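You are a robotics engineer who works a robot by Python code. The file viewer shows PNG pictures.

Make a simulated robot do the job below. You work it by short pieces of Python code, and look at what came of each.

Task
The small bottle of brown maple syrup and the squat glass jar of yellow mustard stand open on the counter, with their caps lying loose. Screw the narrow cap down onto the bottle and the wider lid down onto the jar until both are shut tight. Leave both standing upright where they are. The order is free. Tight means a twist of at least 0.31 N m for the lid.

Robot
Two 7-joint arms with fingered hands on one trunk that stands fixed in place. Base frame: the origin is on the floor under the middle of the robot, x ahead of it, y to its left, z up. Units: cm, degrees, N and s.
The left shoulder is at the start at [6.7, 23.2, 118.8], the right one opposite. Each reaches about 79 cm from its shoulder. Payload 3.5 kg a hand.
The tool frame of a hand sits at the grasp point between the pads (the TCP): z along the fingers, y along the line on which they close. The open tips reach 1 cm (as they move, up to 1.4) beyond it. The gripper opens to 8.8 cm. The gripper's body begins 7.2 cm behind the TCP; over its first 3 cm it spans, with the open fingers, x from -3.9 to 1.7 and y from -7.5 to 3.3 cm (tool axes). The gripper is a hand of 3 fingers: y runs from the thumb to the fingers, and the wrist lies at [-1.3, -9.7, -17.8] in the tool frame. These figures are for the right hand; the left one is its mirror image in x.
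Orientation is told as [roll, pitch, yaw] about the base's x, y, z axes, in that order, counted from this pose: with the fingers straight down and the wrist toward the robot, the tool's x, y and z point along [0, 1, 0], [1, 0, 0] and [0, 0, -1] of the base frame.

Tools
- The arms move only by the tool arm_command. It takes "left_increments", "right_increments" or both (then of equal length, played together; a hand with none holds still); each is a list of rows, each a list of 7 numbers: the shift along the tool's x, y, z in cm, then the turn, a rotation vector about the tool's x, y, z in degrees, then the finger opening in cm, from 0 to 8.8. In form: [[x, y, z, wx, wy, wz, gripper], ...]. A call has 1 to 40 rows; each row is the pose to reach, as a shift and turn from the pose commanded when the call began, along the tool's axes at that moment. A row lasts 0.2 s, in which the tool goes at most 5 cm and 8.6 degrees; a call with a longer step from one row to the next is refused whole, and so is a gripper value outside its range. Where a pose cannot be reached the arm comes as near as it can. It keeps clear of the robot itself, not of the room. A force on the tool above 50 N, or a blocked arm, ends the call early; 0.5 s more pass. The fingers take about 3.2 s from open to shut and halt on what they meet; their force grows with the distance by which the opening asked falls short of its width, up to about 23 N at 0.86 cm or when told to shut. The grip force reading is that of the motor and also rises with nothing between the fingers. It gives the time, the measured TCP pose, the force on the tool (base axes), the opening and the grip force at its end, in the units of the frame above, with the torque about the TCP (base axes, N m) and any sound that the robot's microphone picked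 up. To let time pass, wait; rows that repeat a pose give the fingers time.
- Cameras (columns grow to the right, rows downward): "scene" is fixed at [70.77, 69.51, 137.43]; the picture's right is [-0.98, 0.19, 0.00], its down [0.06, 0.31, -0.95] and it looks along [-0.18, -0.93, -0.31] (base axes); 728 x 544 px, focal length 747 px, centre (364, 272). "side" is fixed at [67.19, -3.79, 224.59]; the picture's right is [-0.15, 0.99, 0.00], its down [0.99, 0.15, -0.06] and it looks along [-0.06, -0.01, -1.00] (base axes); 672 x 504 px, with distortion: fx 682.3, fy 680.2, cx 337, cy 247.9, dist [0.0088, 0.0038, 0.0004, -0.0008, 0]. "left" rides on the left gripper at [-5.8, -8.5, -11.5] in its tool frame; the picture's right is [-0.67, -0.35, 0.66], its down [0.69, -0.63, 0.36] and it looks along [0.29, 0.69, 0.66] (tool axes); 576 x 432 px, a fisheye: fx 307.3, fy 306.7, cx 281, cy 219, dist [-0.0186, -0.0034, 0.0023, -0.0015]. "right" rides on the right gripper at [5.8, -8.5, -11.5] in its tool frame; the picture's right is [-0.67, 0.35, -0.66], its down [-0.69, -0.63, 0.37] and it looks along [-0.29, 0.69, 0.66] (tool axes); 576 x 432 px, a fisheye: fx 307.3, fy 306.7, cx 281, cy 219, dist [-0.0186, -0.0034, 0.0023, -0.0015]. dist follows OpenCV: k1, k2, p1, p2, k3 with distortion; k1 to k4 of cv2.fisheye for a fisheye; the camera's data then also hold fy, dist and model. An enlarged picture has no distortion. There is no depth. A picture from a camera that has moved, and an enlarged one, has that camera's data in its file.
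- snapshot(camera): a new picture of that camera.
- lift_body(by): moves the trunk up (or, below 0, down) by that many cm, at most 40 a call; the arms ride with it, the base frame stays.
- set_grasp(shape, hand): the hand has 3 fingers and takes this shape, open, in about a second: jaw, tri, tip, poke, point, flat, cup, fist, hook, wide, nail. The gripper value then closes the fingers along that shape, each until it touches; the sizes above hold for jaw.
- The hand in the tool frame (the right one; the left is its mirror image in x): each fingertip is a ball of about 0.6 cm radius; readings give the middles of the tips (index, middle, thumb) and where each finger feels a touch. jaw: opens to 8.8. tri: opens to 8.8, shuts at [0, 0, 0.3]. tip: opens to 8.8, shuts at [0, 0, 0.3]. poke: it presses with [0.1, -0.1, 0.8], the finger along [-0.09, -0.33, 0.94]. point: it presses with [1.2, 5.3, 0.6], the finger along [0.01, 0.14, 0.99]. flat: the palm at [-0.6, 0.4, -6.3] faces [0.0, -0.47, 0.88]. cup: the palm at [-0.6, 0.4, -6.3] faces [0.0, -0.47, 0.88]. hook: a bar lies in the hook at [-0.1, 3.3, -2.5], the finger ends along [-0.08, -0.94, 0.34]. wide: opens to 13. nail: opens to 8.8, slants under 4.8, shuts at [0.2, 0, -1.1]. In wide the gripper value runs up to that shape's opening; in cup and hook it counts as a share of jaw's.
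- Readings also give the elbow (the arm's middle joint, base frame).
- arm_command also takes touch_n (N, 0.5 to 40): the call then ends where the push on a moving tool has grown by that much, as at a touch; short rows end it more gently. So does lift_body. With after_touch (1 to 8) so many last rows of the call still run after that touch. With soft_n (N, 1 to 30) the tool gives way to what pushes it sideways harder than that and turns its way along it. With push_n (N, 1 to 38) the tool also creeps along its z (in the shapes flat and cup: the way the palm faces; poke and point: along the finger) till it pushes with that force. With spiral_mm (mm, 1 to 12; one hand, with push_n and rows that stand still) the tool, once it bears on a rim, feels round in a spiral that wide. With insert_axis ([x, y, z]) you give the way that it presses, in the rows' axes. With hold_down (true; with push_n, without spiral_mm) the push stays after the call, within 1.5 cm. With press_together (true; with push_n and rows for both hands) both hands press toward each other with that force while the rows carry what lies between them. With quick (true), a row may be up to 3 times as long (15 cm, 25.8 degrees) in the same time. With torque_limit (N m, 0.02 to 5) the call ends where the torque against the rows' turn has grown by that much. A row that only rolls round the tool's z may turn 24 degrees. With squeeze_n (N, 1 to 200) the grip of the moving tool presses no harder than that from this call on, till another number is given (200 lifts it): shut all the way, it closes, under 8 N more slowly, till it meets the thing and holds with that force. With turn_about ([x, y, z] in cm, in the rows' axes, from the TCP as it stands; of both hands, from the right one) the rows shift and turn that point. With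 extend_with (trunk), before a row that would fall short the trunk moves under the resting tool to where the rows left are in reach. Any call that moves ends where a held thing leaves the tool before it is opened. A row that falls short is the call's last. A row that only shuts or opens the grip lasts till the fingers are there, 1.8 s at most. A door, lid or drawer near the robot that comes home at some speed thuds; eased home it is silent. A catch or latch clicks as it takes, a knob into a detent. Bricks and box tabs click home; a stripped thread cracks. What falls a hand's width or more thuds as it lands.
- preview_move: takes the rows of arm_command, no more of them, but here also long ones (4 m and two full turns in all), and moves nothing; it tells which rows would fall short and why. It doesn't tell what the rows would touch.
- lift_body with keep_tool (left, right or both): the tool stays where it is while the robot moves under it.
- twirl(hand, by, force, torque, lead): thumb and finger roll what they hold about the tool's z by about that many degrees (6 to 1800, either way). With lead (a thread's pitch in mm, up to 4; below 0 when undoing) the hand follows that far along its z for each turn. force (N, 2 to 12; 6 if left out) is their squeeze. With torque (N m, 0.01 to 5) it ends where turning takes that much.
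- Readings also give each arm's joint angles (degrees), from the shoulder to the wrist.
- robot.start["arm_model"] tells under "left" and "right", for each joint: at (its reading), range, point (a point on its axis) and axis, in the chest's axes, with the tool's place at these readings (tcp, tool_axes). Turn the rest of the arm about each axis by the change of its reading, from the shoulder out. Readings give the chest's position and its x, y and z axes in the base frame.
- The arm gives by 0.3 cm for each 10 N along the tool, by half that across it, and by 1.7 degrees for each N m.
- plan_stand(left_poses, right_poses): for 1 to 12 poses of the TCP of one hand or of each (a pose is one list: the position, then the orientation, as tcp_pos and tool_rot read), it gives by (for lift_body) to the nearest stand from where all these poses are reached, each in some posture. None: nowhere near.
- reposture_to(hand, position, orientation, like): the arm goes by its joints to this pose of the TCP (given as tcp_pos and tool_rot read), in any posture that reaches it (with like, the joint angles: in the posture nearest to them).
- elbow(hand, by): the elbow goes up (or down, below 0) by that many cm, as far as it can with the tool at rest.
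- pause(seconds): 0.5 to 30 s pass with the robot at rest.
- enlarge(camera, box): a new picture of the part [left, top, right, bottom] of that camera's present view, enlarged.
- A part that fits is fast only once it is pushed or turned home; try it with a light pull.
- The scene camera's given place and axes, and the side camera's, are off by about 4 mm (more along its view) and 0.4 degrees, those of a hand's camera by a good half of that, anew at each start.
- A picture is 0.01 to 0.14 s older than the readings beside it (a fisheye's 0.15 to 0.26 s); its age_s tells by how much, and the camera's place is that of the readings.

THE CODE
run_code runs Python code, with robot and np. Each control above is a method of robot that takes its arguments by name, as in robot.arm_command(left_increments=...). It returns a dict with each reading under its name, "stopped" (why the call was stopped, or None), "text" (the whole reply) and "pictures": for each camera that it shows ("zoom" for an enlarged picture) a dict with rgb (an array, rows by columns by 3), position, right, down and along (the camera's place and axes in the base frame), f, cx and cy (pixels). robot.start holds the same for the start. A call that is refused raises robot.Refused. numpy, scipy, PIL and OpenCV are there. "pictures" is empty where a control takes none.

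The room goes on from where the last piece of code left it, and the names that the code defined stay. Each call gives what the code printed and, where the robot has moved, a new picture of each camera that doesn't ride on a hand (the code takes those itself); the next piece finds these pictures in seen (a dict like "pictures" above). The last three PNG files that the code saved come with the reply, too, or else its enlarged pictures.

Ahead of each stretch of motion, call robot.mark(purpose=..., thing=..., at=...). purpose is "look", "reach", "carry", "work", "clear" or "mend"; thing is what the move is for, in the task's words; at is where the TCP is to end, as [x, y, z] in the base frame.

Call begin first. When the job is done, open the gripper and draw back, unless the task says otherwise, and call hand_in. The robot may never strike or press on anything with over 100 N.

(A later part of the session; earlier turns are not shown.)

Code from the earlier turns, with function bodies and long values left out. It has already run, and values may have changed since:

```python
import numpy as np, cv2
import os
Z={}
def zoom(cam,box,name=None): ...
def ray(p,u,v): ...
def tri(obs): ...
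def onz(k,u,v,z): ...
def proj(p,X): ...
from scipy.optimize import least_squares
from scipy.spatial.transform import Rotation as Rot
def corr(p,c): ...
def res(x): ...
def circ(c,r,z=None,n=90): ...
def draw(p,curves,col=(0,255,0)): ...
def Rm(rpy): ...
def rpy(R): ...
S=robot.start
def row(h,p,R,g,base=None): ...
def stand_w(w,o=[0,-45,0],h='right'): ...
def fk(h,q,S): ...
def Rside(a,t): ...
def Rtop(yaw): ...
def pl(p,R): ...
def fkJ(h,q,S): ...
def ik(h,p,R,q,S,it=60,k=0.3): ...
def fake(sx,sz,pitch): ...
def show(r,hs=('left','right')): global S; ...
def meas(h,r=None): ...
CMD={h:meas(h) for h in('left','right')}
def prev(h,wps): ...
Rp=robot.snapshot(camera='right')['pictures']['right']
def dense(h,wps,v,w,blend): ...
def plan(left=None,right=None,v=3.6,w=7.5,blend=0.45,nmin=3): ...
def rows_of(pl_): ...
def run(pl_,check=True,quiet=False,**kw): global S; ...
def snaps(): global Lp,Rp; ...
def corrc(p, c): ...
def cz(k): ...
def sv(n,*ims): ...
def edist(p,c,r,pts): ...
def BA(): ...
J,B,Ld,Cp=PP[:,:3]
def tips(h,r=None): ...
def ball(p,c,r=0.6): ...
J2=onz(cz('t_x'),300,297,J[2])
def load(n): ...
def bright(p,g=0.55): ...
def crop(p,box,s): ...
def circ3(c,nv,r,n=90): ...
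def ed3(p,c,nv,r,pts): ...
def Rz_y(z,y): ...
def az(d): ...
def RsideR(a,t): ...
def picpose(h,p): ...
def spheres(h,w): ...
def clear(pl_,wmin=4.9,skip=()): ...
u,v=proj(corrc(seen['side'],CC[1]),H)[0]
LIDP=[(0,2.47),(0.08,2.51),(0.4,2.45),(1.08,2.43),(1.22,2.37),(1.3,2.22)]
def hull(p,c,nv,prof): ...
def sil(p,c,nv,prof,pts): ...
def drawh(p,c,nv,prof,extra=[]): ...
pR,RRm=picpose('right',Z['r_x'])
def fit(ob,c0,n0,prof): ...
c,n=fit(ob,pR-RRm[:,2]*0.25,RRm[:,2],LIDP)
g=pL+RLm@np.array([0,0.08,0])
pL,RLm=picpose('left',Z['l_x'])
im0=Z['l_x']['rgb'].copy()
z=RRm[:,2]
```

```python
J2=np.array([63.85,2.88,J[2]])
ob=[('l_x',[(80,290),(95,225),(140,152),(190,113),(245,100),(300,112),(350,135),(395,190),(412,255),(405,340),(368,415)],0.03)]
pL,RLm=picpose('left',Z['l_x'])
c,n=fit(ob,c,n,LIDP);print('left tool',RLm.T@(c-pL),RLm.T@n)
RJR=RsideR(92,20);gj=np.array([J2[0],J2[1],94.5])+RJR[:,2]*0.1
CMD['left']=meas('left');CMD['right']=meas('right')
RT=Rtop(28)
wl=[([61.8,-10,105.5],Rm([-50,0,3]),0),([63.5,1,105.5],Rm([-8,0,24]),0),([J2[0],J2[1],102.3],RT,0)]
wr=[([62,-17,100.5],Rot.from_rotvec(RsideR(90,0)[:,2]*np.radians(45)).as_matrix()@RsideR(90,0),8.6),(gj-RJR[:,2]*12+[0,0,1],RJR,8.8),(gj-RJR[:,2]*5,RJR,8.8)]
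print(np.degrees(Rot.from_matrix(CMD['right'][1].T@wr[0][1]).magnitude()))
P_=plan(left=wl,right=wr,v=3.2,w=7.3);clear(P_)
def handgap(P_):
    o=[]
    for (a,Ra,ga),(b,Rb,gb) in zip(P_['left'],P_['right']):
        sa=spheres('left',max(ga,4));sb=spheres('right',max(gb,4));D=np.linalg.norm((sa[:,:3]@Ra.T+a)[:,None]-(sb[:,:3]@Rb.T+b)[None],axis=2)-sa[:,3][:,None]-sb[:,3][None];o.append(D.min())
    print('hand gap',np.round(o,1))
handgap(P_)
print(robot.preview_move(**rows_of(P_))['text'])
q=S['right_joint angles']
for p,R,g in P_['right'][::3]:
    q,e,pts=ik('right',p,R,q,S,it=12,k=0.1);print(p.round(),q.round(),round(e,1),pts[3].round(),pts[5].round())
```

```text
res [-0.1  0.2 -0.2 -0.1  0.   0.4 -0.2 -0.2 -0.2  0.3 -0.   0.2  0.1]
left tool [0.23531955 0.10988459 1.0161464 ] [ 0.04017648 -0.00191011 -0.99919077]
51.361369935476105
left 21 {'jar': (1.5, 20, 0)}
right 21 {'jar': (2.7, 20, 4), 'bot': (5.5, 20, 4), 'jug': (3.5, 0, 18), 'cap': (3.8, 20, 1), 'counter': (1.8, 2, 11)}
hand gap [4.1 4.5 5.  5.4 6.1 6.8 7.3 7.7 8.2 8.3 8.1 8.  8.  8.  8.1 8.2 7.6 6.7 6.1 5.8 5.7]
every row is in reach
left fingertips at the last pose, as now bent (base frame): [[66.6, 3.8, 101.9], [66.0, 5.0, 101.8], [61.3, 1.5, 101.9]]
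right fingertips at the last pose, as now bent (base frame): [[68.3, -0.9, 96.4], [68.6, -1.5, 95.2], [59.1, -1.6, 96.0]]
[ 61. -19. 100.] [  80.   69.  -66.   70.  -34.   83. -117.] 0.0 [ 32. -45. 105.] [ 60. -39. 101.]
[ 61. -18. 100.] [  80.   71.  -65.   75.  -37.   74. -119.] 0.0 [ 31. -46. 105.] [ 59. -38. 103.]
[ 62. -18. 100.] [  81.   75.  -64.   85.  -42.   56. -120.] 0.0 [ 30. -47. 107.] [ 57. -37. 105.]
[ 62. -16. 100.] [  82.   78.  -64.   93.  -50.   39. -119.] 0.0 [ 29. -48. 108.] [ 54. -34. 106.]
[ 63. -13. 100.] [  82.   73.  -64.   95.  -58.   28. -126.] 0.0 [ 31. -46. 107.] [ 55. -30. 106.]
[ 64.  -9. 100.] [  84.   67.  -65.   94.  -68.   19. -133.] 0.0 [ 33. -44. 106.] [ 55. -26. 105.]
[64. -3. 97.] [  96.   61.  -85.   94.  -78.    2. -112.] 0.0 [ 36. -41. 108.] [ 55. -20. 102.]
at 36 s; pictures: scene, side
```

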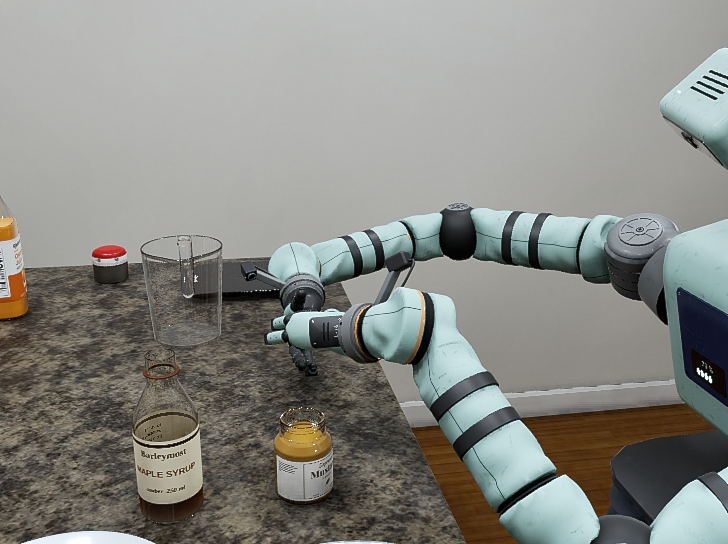

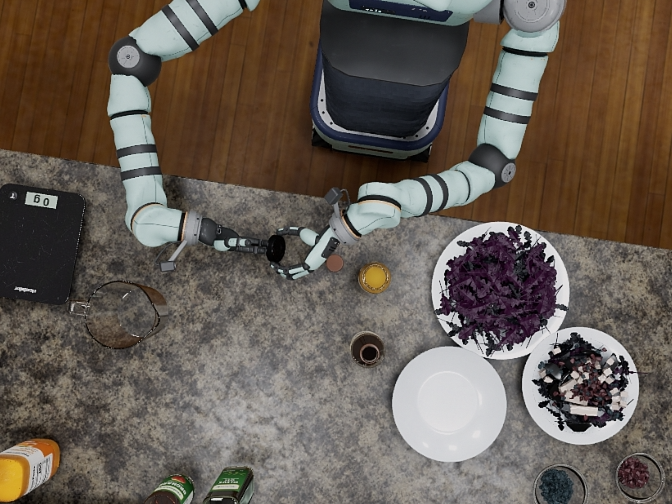

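```python
robot.mark(purpose='carry',thing='wider lid',at=[63.85,2.88,99.8])
r=run(P_);print(CMD['left'][0],CMD['right'][0],r['left_elbow'],r['right_elbow'])
snaps()
zoom('left',[235,205,375,345],'l_x');zoom('scene',[255,365,355,440],'s_x')
u,v=proj(Rp,J2+[0,0,1])[0];zoom('right',[u-70,v-70,u+70,v+70],'r_x')
sv('a',*[draw(bright(cz(k),0.7),[circ(J2,2.21)]) for k in('l_x','r_x','s_x')])
```

```text
t 41.1 stopped: None
  left [63.84, 3.02, 102.14] [0.1, 0.1, 27.8] F [0.1, 0.2, -0.1] T [-0.02, -0.02, 0.03] w 4.51 g 3.4 q [106.4, 27.0, -52.6, 71.2, 101.7, -140.8, 134.8] tips [[-0.46, 2.86, 0.24], [0.96, 2.8, 0.41], [-0.03, -2.99, 0.37]]
  right [63.86, -1.68, 96.25] [69.9, 0.0, 2.1] F [-1.2, 0.3, 0.3] T [0.0, 0.0, 0.01] w 8.17 g 0.1 q [102.2, 60.1, -94.8, 95.1, -64.8, -4.5, -117.4] tips [[0.56, 4.93, 0.22], [-0.92, 4.9, 0.37], [0.08, -5.02, 0.03]]
   left_touch : [[-0.5, 2.44, 0.3], [0.85, 2.24, 0.35], [0.05, -2.66, 0.23]]
   left joints allow a turn about the tool's z of : [130.0, -40.0]
   right joints allow a turn about the tool's z of : [120.0, 0.0]
[ 63.85   2.88 102.3 ] [64.01069452 -1.72168891 96.1758987 ] [40.86, 23.32, 110.05] [36.0, -39.32, 110.73]
at 42 s; pictures: scene, side, s_x.png, r_x.png, a.png
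```

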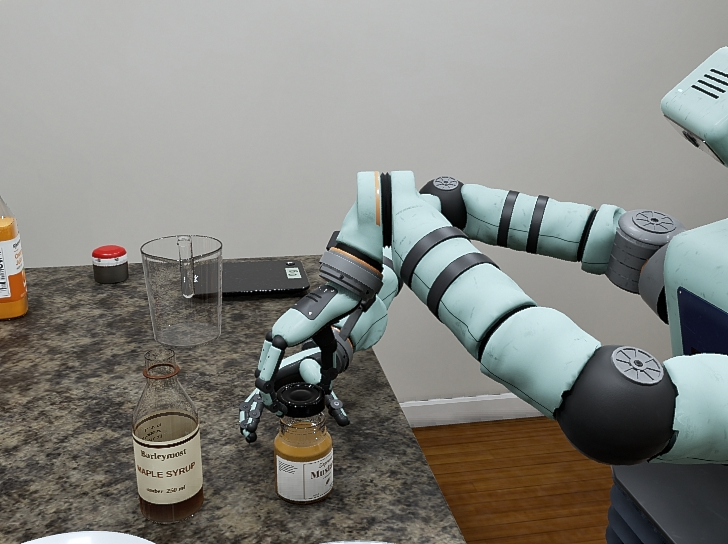

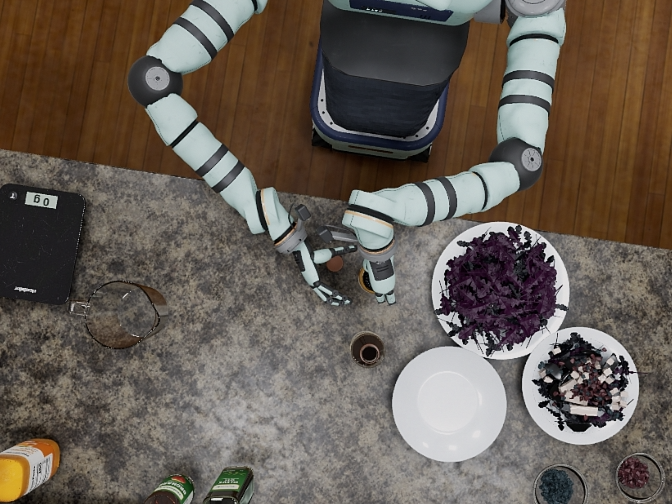

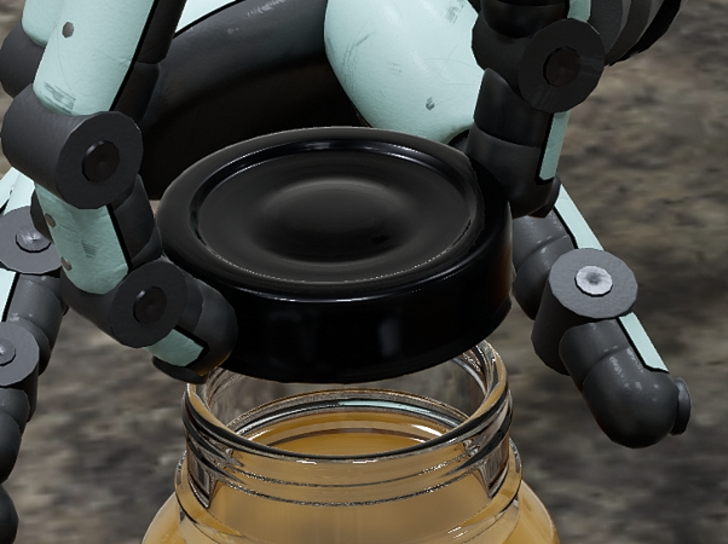

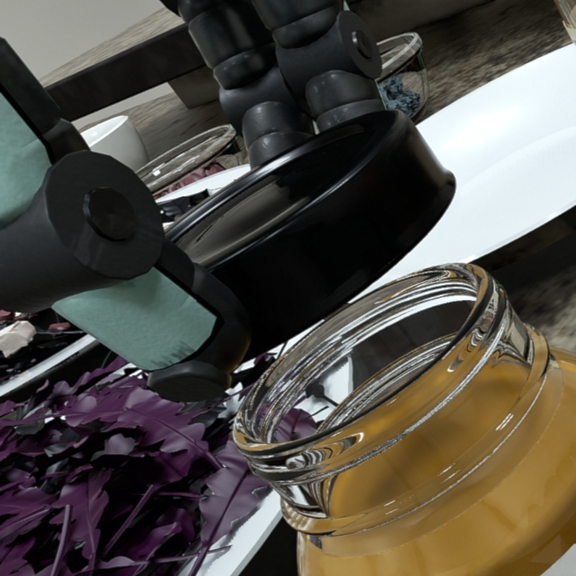

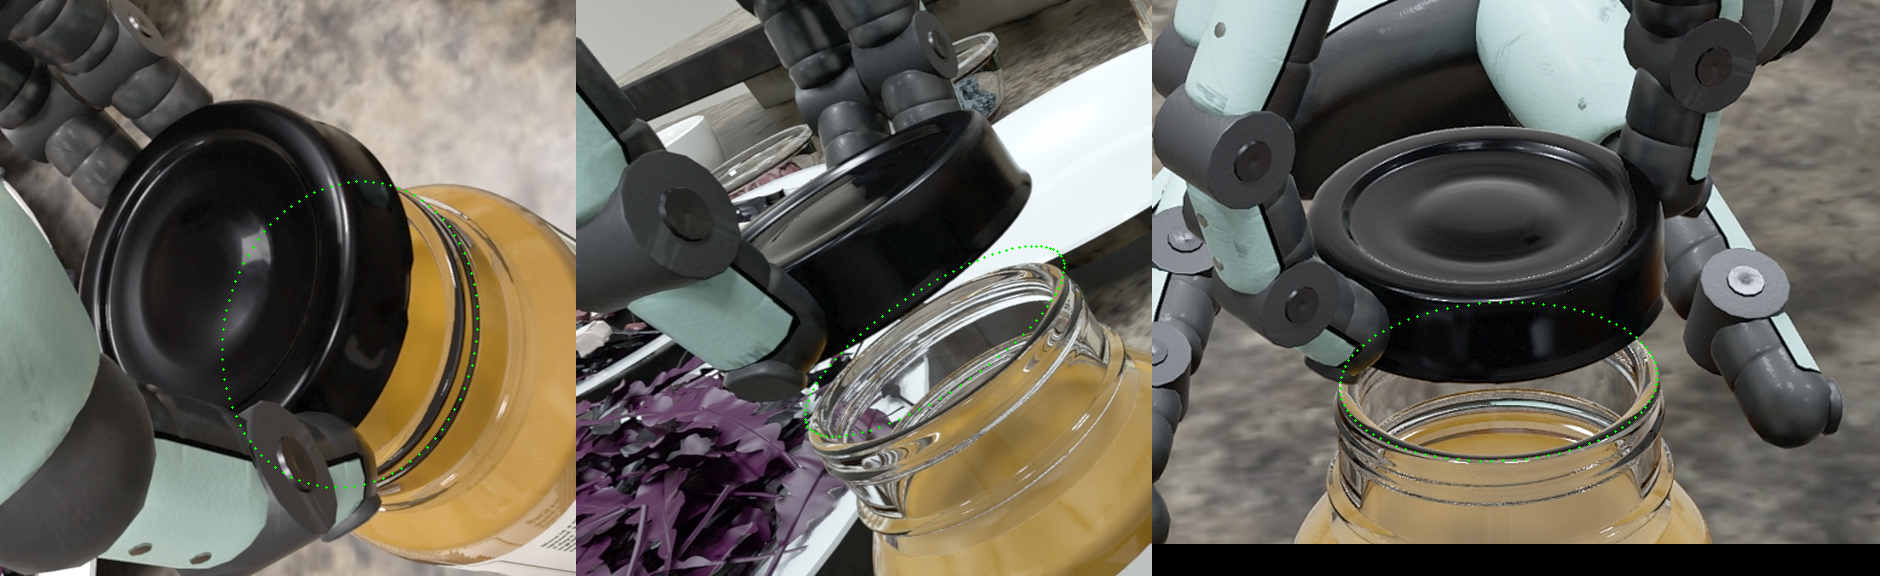

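```python
CMD['right']=meas('right')
gj=np.array([J2[0],J2[1],94.5])+RJR[:,2]*0.1-RJR[:,1]*0.1
robot.mark(purpose='reach',thing='mustard jar',at=[float(v) for v in gj])
P_=plan(right=[(gj,RJR,7.8)],v=1.2);clear(P_)
r=run(P_,squeeze_n=20);print(gj)
e=gj-meas('right')[0];print(e)
if not r['stopped'] and np.linalg.norm(e)<0.4:
    r=run({'right':[(gj+e*0.6,RJR,7.2),(gj+e*0.6,RJR,0)]})
snaps()
zoom('left',[235,205,375,345],'l_x');zoom('scene',[255,365,355,440],'s_x')
u,v=proj(Rp,J2+[0,0,1])[0];zoom('right',[u-80,v-80,u+80,v+80],'r_x')
sv('a',*[draw(bright(cz(k),0.7),[circ(J2,2.21)]) for k in('l_x','r_x','s_x')])
```

```text
right 6 {'jar': (0.6, 4, 9), 'bot': (4.5, 5, 10), 'neck': (5.7, 5, 10), 'cap': (1.8, 5, 14), 'counter': (1.8, 5, 9)}
t 44.4 stopped: None
  left [63.84, 3.04, 102.14] [0.1, 0.1, 27.8] F [0.0, 0.9, 0.7] T [-0.02, -0.01, 0.04] w 4.51 g 3.1 q [106.4, 27.1, -52.6, 71.3, 101.8, -140.8, 134.8] tips [[-0.46, 2.86, 0.24], [0.96, 2.8, 0.41], [-0.03, -2.99, 0.37]]
  right [63.84, 2.98, 94.38] [69.9, 0.0, 2.1] F [0.0, -0.7, 0.6] T [0.03, 0.01, 0.0] w 7.88 g 0.0 q [109.6, 51.0, -106.5, 92.2, -51.1, -14.9, -119.0] tips [[0.54, 4.52, 0.31], [-0.84, 4.56, 0.28], [-0.03, -4.46, 0.18]]
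   left_touch : [[-0.44, 2.39, 0.33], [0.76, 2.33, 0.27], [0.01, -2.6, 0.23]]
   right joints allow a turn about the tool's z of : [120.0, -100.0]
[63.74678144  2.97042207 94.46579799]
[-0.09321856 -0.00957793  0.08579799]
t 46.9 stopped: None
  left [63.85, 3.04, 102.13] [0.1, 0.1, 27.8] F [-0.3, -0.6, 0.1] T [0.02, 0.01, 0.04] w 4.54 g 3.0 q [106.4, 27.1, -52.6, 71.3, 101.8, -140.8, 134.8] tips [[-0.46, 2.86, 0.24], [0.95, 2.79, 0.31], [-0.15, -3.03, 0.32]]
  right [63.72, 3.12, 94.28] [69.8, -0.1, 2.1] F [0.4, 0.1, 1.0] T [0.02, -0.02, -0.01] w 5.08 g 19.9 q [109.8, 51.1, -106.7, 92.4, -50.8, -15.1, -119.1] tips [[0.46, 2.98, 0.3], [-0.97, 3.07, 0.31], [0.03, -3.4, 0.36]]
   left_touch : [[-0.55, 2.39, 0.29], [0.85, 2.31, 0.27], [-0.14, -2.57, 0.21]]
   right_touch : [[0.49, 2.72, 0.31], [-0.96, 2.69, 0.3], [-0.06, -2.94, 0.28]]
   right joints allow a turn about the tool's z of : [120.0, -100.0]
at 47 s; pictures: scene, side, s_x.png, r_x.png, a.png
```

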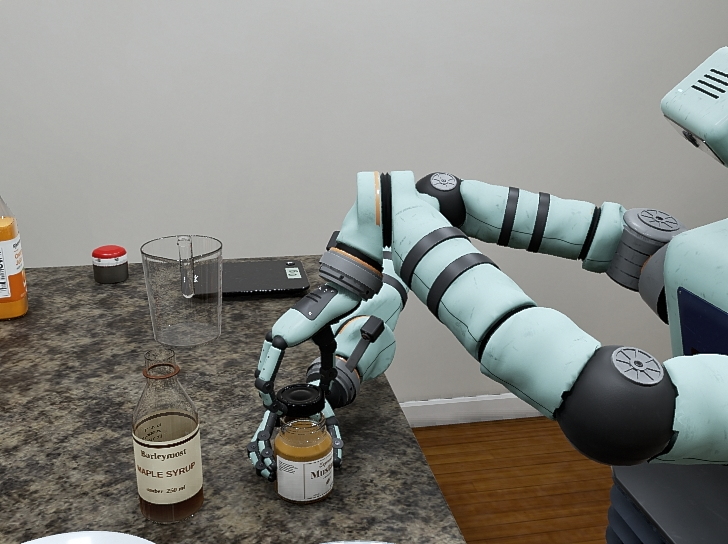

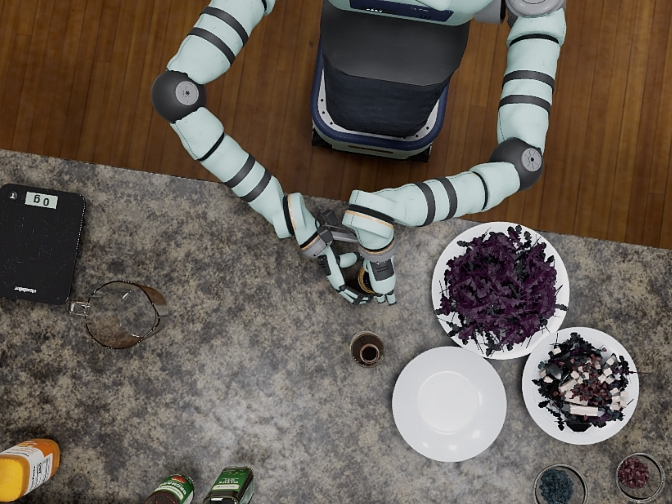

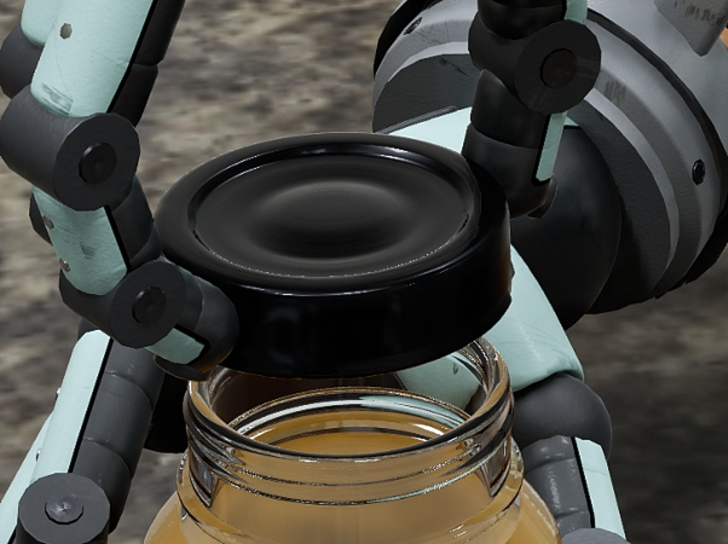

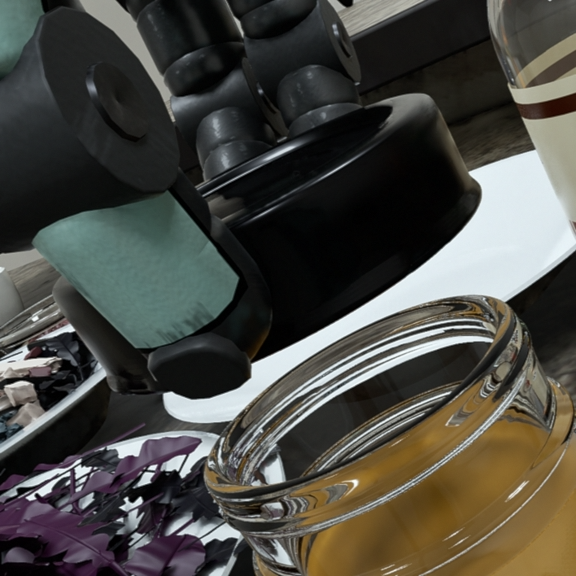

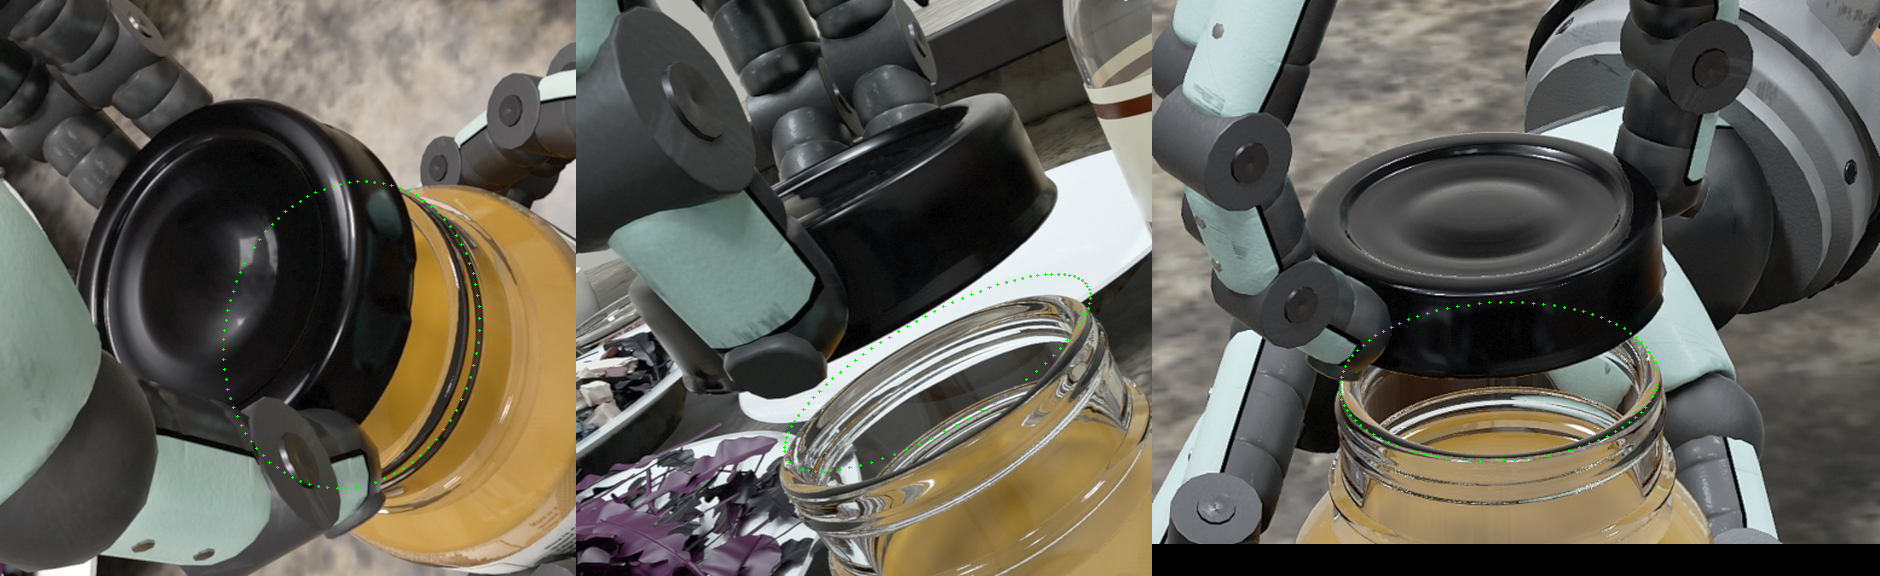

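```python
def relfit(capobs,rimobs,c0,m0,prof,r0):
    ks=sorted({k for k,_,_ in capobs})
    def cam(k,x):
        p=cz(k);i=ks.index(k);o=x[9+3*i:12+3*i];p=dict(p);p['position']=p['position']+o;return p
    def f(x):
        n=np.r_[x[3:5],1]
        return np.concatenate([sil(cam(k,x),x[:3],n,prof,pts)/w for k,pts,w in capobs]+[ed3(cam(k,x),x[5:8],[0,0,1],x[8],pts)/w for k,pts,w in rimobs]+[x[9:]/0.12,[(x[8]-r0)/0.05]])
    s=least_squares(f,np.r_[c0,0,0,m0,r0,np.zeros(3*len(ks))]);x=s.x
    sd=np.sqrt(np.diag(np.linalg.inv(s.jac.T@s.jac)))
    n=np.r_[x[3:5],1];n/=np.linalg.norm(n)
    print('res',s.fun.round(1));print('cap',x[:3].round(2),'tilt deg',np.degrees(x[3:5]).round(1),'+-',np.degrees(sd[3:5]).round(1),'mouth',x[5:9].round(2),'mouth-cap',(x[5:8]-x[:3]).round(2))
    sv('a',*[drawh(bright(cam(k,x),0.7),x[:3],n,prof,[circ(x[5:8],x[8])]) for k in ks])
    return x[:3],n,x[5:8]
capobs=[('l_x',[(83,290),(98,225),(142,152),(192,112),(248,99),(302,112),(352,135),(398,190),(415,255),(408,340),(372,412)],0.03),
('s_x',[(156,215),(180,177),(240,145),(340,131),(420,139),(511,290),(490,333),(430,364),(340,377),(260,373)],0.03),
('r_x',[(418,93),(385,98),(436,103),(482,193),(470,222),(420,265),(350,312),(280,348),(230,172)],0.03)]
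rimobs=[('s_x',[(345,457),(188,392),(509,378),(250,443),(450,437)],0.04),
('r_x',[(208,468),(240,417),(300,365),(380,319),(465,297),(503,307),(490,365),(420,425),(330,475),(250,495)],0.05),
('l_x',[(415,205),(450,250),(465,320),(450,395),(400,458)],0.07)]
pL,RLm=picpose('left',Z['l_x'])
c,n,m=relfit(capobs,rimobs,pL+RLm@np.array([0.15,0,1.0]),J2,LIDP,2.18)
print('left tool',RLm.T@(c-pL),RLm.T@n)
```

```text
res [-0.6 -0.1  0.2  0.8  0.5 -0.  -0.3 -0.7 -0.6  0.5  0.6 -0.2 -0.1 -0.  -0.7  0.  -0.9  1.7  0.7 -1.1 -0.8  0.2 -0.2  0.4  0.   1.   0.  -0.3 -1.3 -0.5 -0.7
  1.6  0.3 -0.5 -0.3  0.4 -0.4 -0.1  0.2 -0.5 -1.2  0.1 -0.1  0.3  0.3  0.   0.   0.   0.2 -0.3 -0.6 -0.7 -0.9  0.7  0.2  1.6 -0.1  0.5 -0.6  0.4]
cap [ 64.02   3.05 100.93] tilt deg [-0.   0.7] +- [0.4 0.3] mouth [63.79  2.96 99.46  2.2 ] mouth-cap [-0.23 -0.09 -1.47]
left tool [0.14513053 0.09054474 1.26724007] [ 0.0125505   0.00358337 -0.99991482]
at 47 s; pictures: a.png
```

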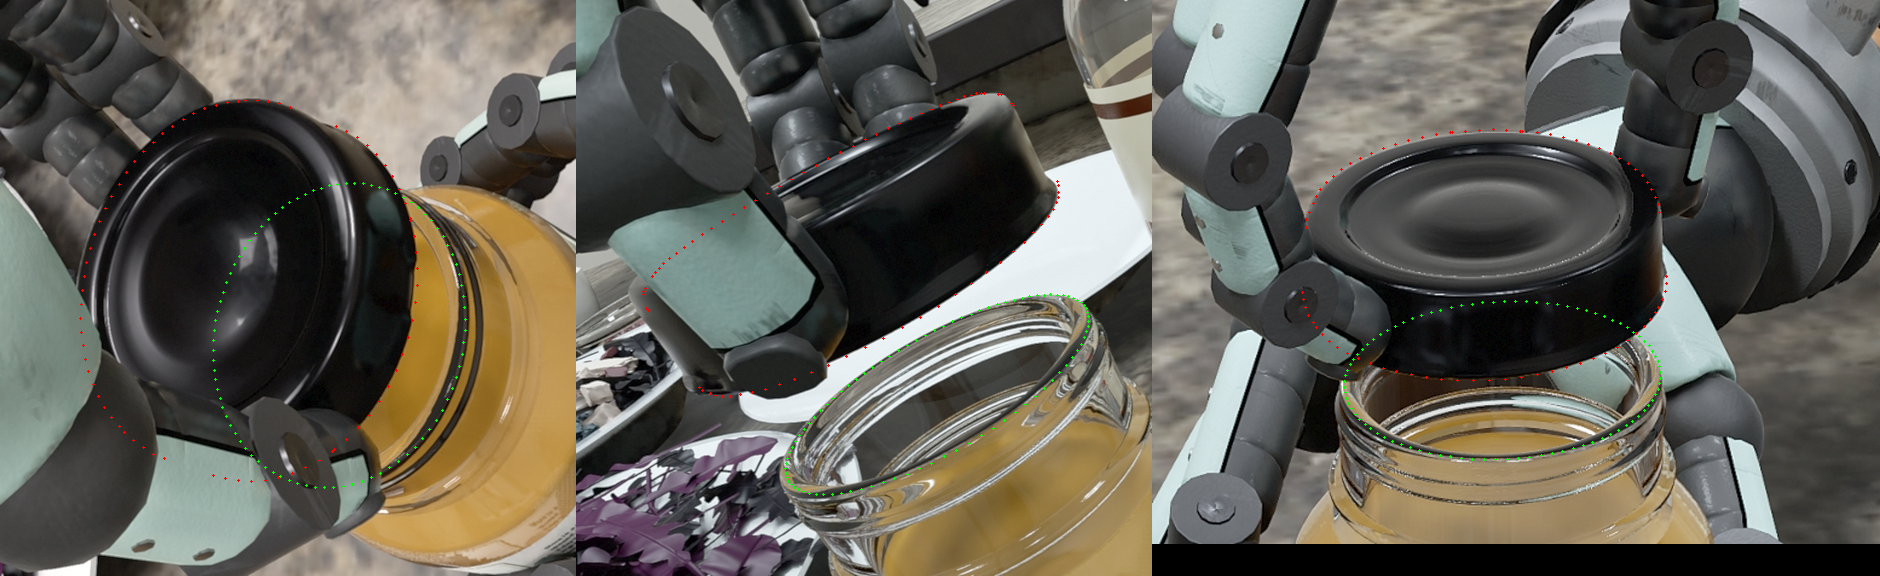

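```python
CMD['left']=meas('left');p,R=CMD['left'];d=m-c
robot.mark(purpose='carry',thing='wider lid',at=[float(p[0]+d[0]),float(p[1]+d[1]),100.0])
ps=[(p+[d[0]*0.7,d[1]*0.7,-0.3],R,0),(p+[d[0],d[1],-0.7],R,0),(p+[d[0],d[1],-1.05],R,0)]+[(p+[d[0],d[1],-z],R,0) for z in np.arange(1.3,2.5,0.1)]
r=run({'left':ps},touch_n=1.8);print(p)
def look():
    zoom('left',[235,205,375,345],'l_x');zoom('scene',[255,375,355,450],'s_x');zoom('right',[u-80,v-80,u+80,v+80],'r_x')
    sv('a',*[bright(cz(k),0.7)['rgb'] for k in('l_x','r_x','s_x')])
    for k in('l_x','r_x','s_x'): os.remove(k+'.png')
look()
```

```text
t 50.4 stopped: stopped in row 15 (left hand): the force on the tool changed by as much as was asked; the commanded pose now lies on the row's line, as far along as the tool got
  left [63.78, 2.95, 99.92] [0.1, 0.1, 27.8] F [-0.8, -0.2, 0.7] T [0.01, -0.01, -0.01] w 4.58 g 2.7 q [104.1, 27.2, -53.6, 73.5, 100.1, -139.3, 135.7] tips [[-0.46, 2.86, 0.24], [0.95, 2.79, 0.31], [0.05, -3.14, 0.31]]
  right [63.69, 3.11, 94.28] [69.8, -0.1, 2.1] F [1.0, 0.3, 0.5] T [-0.02, -0.01, -0.02] w 5.02 g 20.1 q [109.8, 51.1, -106.7, 92.4, -50.8, -15.1, -119.1] tips [[0.46, 2.98, 0.3], [-0.97, 3.07, 0.31], [0.03, -3.4, 0.36]]
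   left_touch : [[-0.52, 2.41, 0.36], [0.75, 2.29, 0.35], [0.01, -2.62, 0.19]]
   right_touch : [[0.52, 2.68, 0.23], [-0.85, 2.74, 0.35], [0.04, -2.92, 0.27]]
   left joints allow a turn about the tool's z of : [130.0, -50.0]
   stopped in row 15 (left hand) : the force on the tool changed by as much as was asked; the commanded pose now lies on the row's line, as far along as the tool got
[ 63.85   3.04 102.13]
at 50 s; pictures: scene, side, a.png
```

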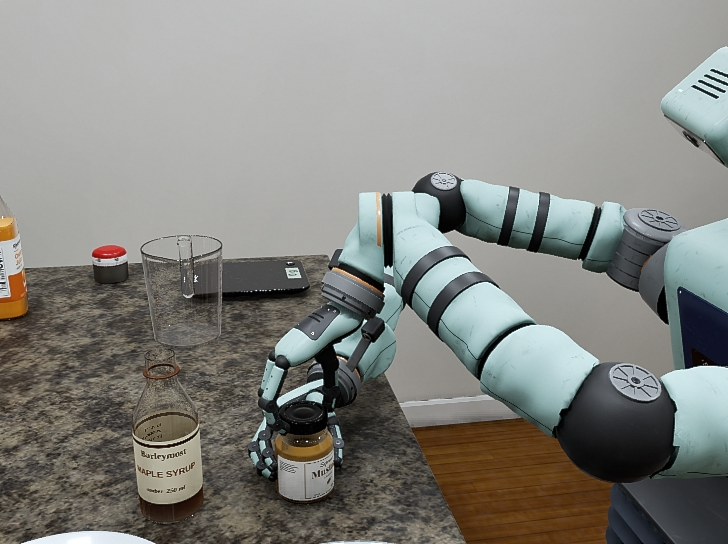

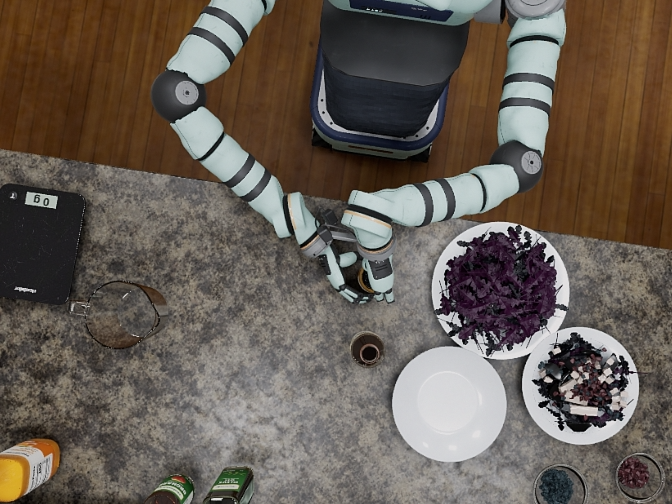

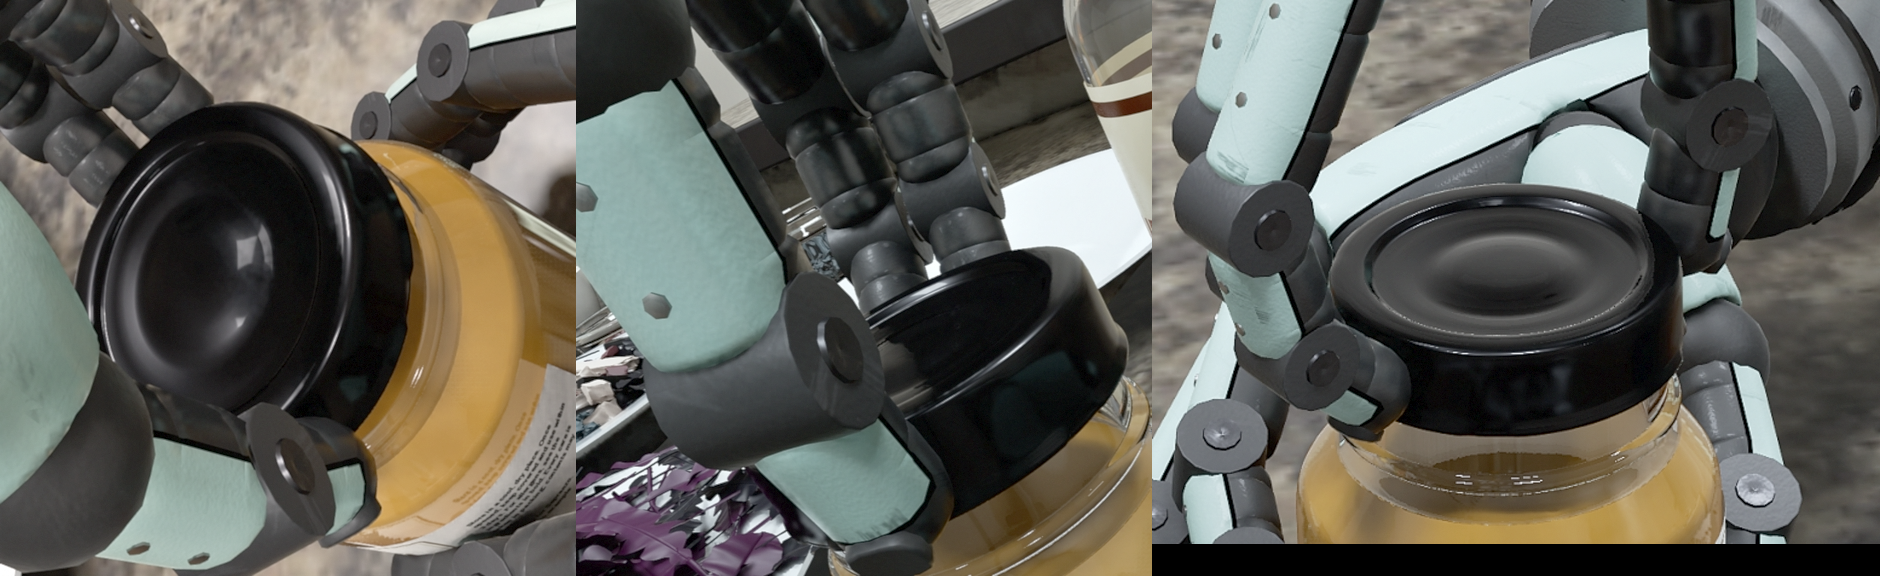

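```python
def ease(total,step):
    n=int(np.ceil(abs(total)/step*1.2))+1
    tt=np.linspace(0,1,1001);vel=np.minimum(1,np.minimum(tt,1-tt)/0.18);ss=np.cumsum(vel);ss/=ss[-1]
    return np.interp(np.arange(1,n+1)/n,tt,ss)*total
ang=ease(110,11)
rows=[[0,0,0,0,0,float(a),0] for a in ang]
p,R=meas('left')
handgap({'left':[(p-[0,0,0.5],R@Rot.from_euler('z',a,degrees=True).as_matrix(),6.5) for a in np.r_[-8,0,ang]],'right':[meas('right')+(5.5,)]*30})
t=robot.preview_move(left_increments=rows)['text'];print(t)
if t.startswith('every'):
    robot.mark(purpose='work',thing='wider lid',at=[63.8,2.95,99.5])
    r=robot.arm_command(left_increments=rows,turn_about=[0.13,0.03,0],push_n=2.5,squeeze_n=5,torque_limit=0.15);show(r)
    look()
```

```text
hand gap [1.9 2.1 2.2 2.2 1.9 1.5 1.2 1.1 1.1 0.9 1.  0.9 0.9 1.1 1.2]
every row is in reach
left fingertips at the last pose, as now bent (base frame): [[63.6, 0.0, 99.8], [65.0, 0.2, 99.8], [63.3, 5.9, 99.7]]
t 53.4 stopped: None
  left [63.67, 3.07, 99.83] [-0.1, -0.2, -82.2] F [0.3, -2.0, 1.7] T [-0.06, -0.01, 0.12] w 4.46 g 4.8 q [93.7, 26.2, -24.8, 57.3, 117.5, -115.2, -0.5] tips [[-0.43, 2.92, 0.26], [0.95, 2.79, 0.31], [0.12, -2.88, 0.21]]
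  right [63.7, 3.17, 94.28] [69.8, 0.1, 2.0] F [-1.2, 3.1, 0.5] T [0.06, -0.02, -0.04] w 5.01 g 19.8 q [110.0, 51.0, -107.0, 92.4, -50.4, -15.4, -119.2] tips [[0.46, 2.98, 0.3], [-0.97, 3.07, 0.31], [0.03, -3.4, 0.36]]
   left_touch : [[-0.36, 2.54, 0.23], [0.75, 2.42, 0.31], [0.08, -2.48, 0.21]]
   right_touch : [[0.46, 2.75, 0.37], [-0.89, 2.66, 0.29], [0.01, -3.08, 0.35]]
   left joints allow a turn about the tool's z of : [20.0, -160.0]
at 53 s; pictures: scene, side, a.png
```

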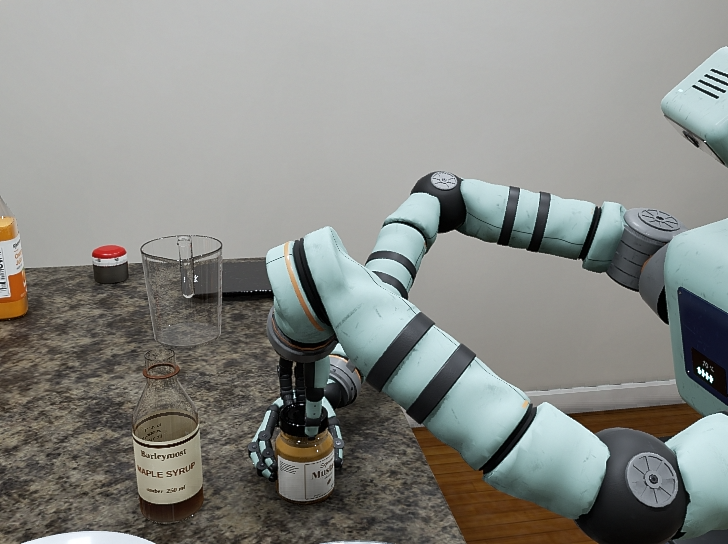

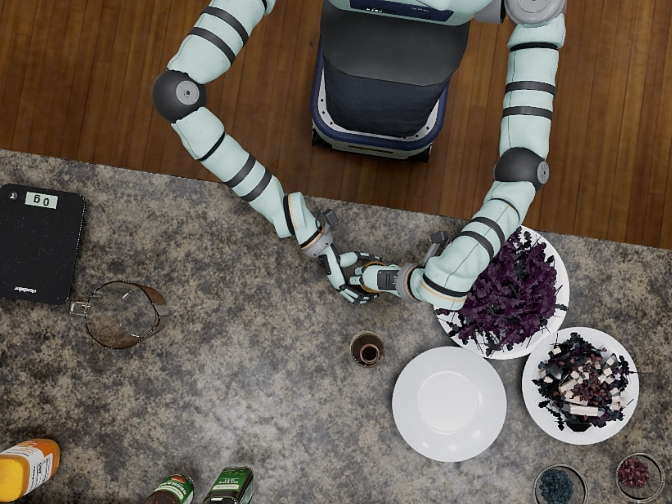

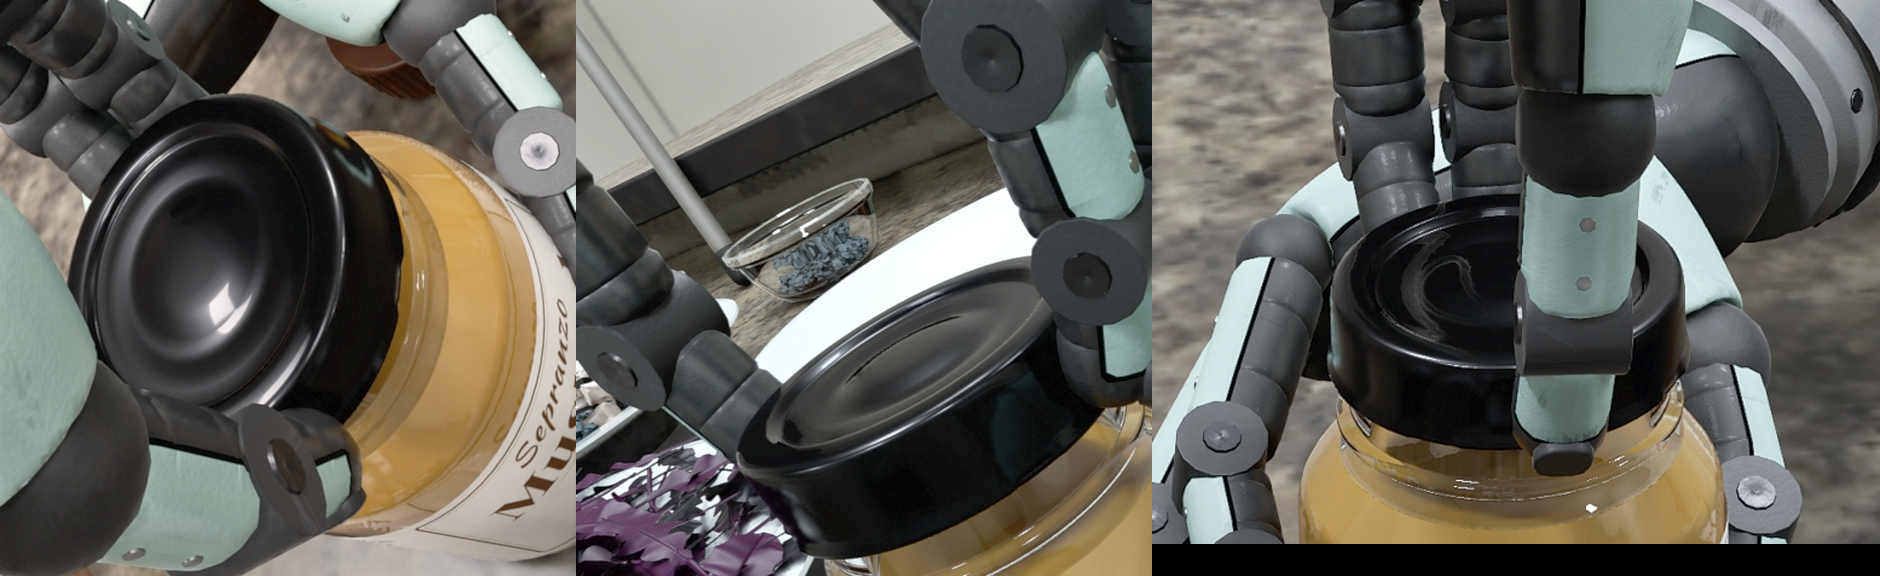

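```python
def back(a,w,ta,dz=0,sq=6,dxy=(0,0)):
    an=ease(-a,20)
    rows=[[0,0,0,0,0,0,w]]+[[float(dxy[0]*b/-a),float(dxy[1]*b/-a),float(dz*b/-a),0,0,float(b),w] for b in an]
    rows.append(rows[-1][:6]+[0])
    r=robot.arm_command(left_increments=rows,turn_about=ta,squeeze_n=sq);show(r);return r
def fwd(a,ta,step=11,**kw):
    rows=[[0,0,0,0,0,float(b),0] for b in ease(a,step)]
    r=robot.arm_command(left_increments=rows,turn_about=ta,**kw);show(r);return r
TA=[0.13,0.08,0]
r=back(110,6.2,TA,dz=0.08,sq=7)
zoom('left',[235,205,375,345],'l_y');zoom('scene',[255,375,355,450],'s_y');sv('b',bright(Z['l_y'],0.7)['rgb'],bright(Z['s_y'],0.7)['rgb']);os.remove('l_y.png');os.remove('s_y.png')
if not r['stopped'] and r['left_gripper_width']>4:
    r=fwd(110,TA,push_n=2.5,torque_limit=0.2)
look()
```

```text
t 57.8 stopped: None
  left [63.68, 2.84, 99.61] [0.0, -0.1, 28.0] F [0.1, -0.1, 0.9] T [-0.02, 0.02, -0.01] w 4.48 g 7.3 q [105.4, 28.4, -57.0, 74.2, 100.9, -136.3, 135.7] tips [[-0.52, 2.68, 0.28], [0.94, 2.7, 0.21], [-0.01, -2.94, 0.13]]
  right [63.71, 3.09, 94.29] [69.9, 0.1, 2.1] F [0.3, 0.6, -0.1] T [0.0, 0.04, -0.01] w 5.01 g 19.5 q [109.9, 51.2, -106.7, 92.5, -50.8, -15.1, -119.1] tips [[0.46, 2.98, 0.3], [-0.97, 3.07, 0.31], [0.03, -3.4, 0.36]]
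   left_touch : [[-0.5, 2.36, 0.32], [0.78, 2.32, 0.3], [-0.09, -2.61, 0.13]]
   right_touch : [[0.49, 2.68, 0.29], [-0.91, 2.73, 0.3], [-0.02, -3.06, 0.36]]
   left joints allow a turn about the tool's z of : [130.0, -50.0]
t 60.9 stopped: None
  left [63.67, 3.07, 99.38] [-0.3, -0.4, -82.1] F [0.8, -1.7, 1.6] T [-0.08, 0.0, 0.03] w 4.43 g 7.0 q [93.9, 27.4, -27.3, 57.4, 118.8, -113.0, -1.4] tips [[-0.5, 2.76, 0.36], [0.88, 2.88, 0.31], [-0.02, -2.95, 0.27]]
  right [63.76, 2.94, 94.34] [69.8, -0.1, 2.0] F [-2.8, 3.0, -0.7] T [0.03, -0.08, -0.04] w 4.97 g 20.2 q [110.0, 51.0, -107.0, 92.5, -50.3, -15.4, -119.2] tips [[0.46, 2.98, 0.3], [-0.91, 2.94, 0.31], [0.09, -3.42, 0.33]]
   left_touch : [[-0.54, 2.51, 0.38], [0.73, 2.46, 0.41], [-0.04, -2.5, 0.31]]
   right_touch : [[0.49, 2.7, 0.27], [-0.95, 2.71, 0.32], [0.11, -3.12, 0.3]]
   left joints allow a turn about the tool's z of : [20.0, -160.0]
at 61 s; pictures: scene, side, b.png, a.png
```

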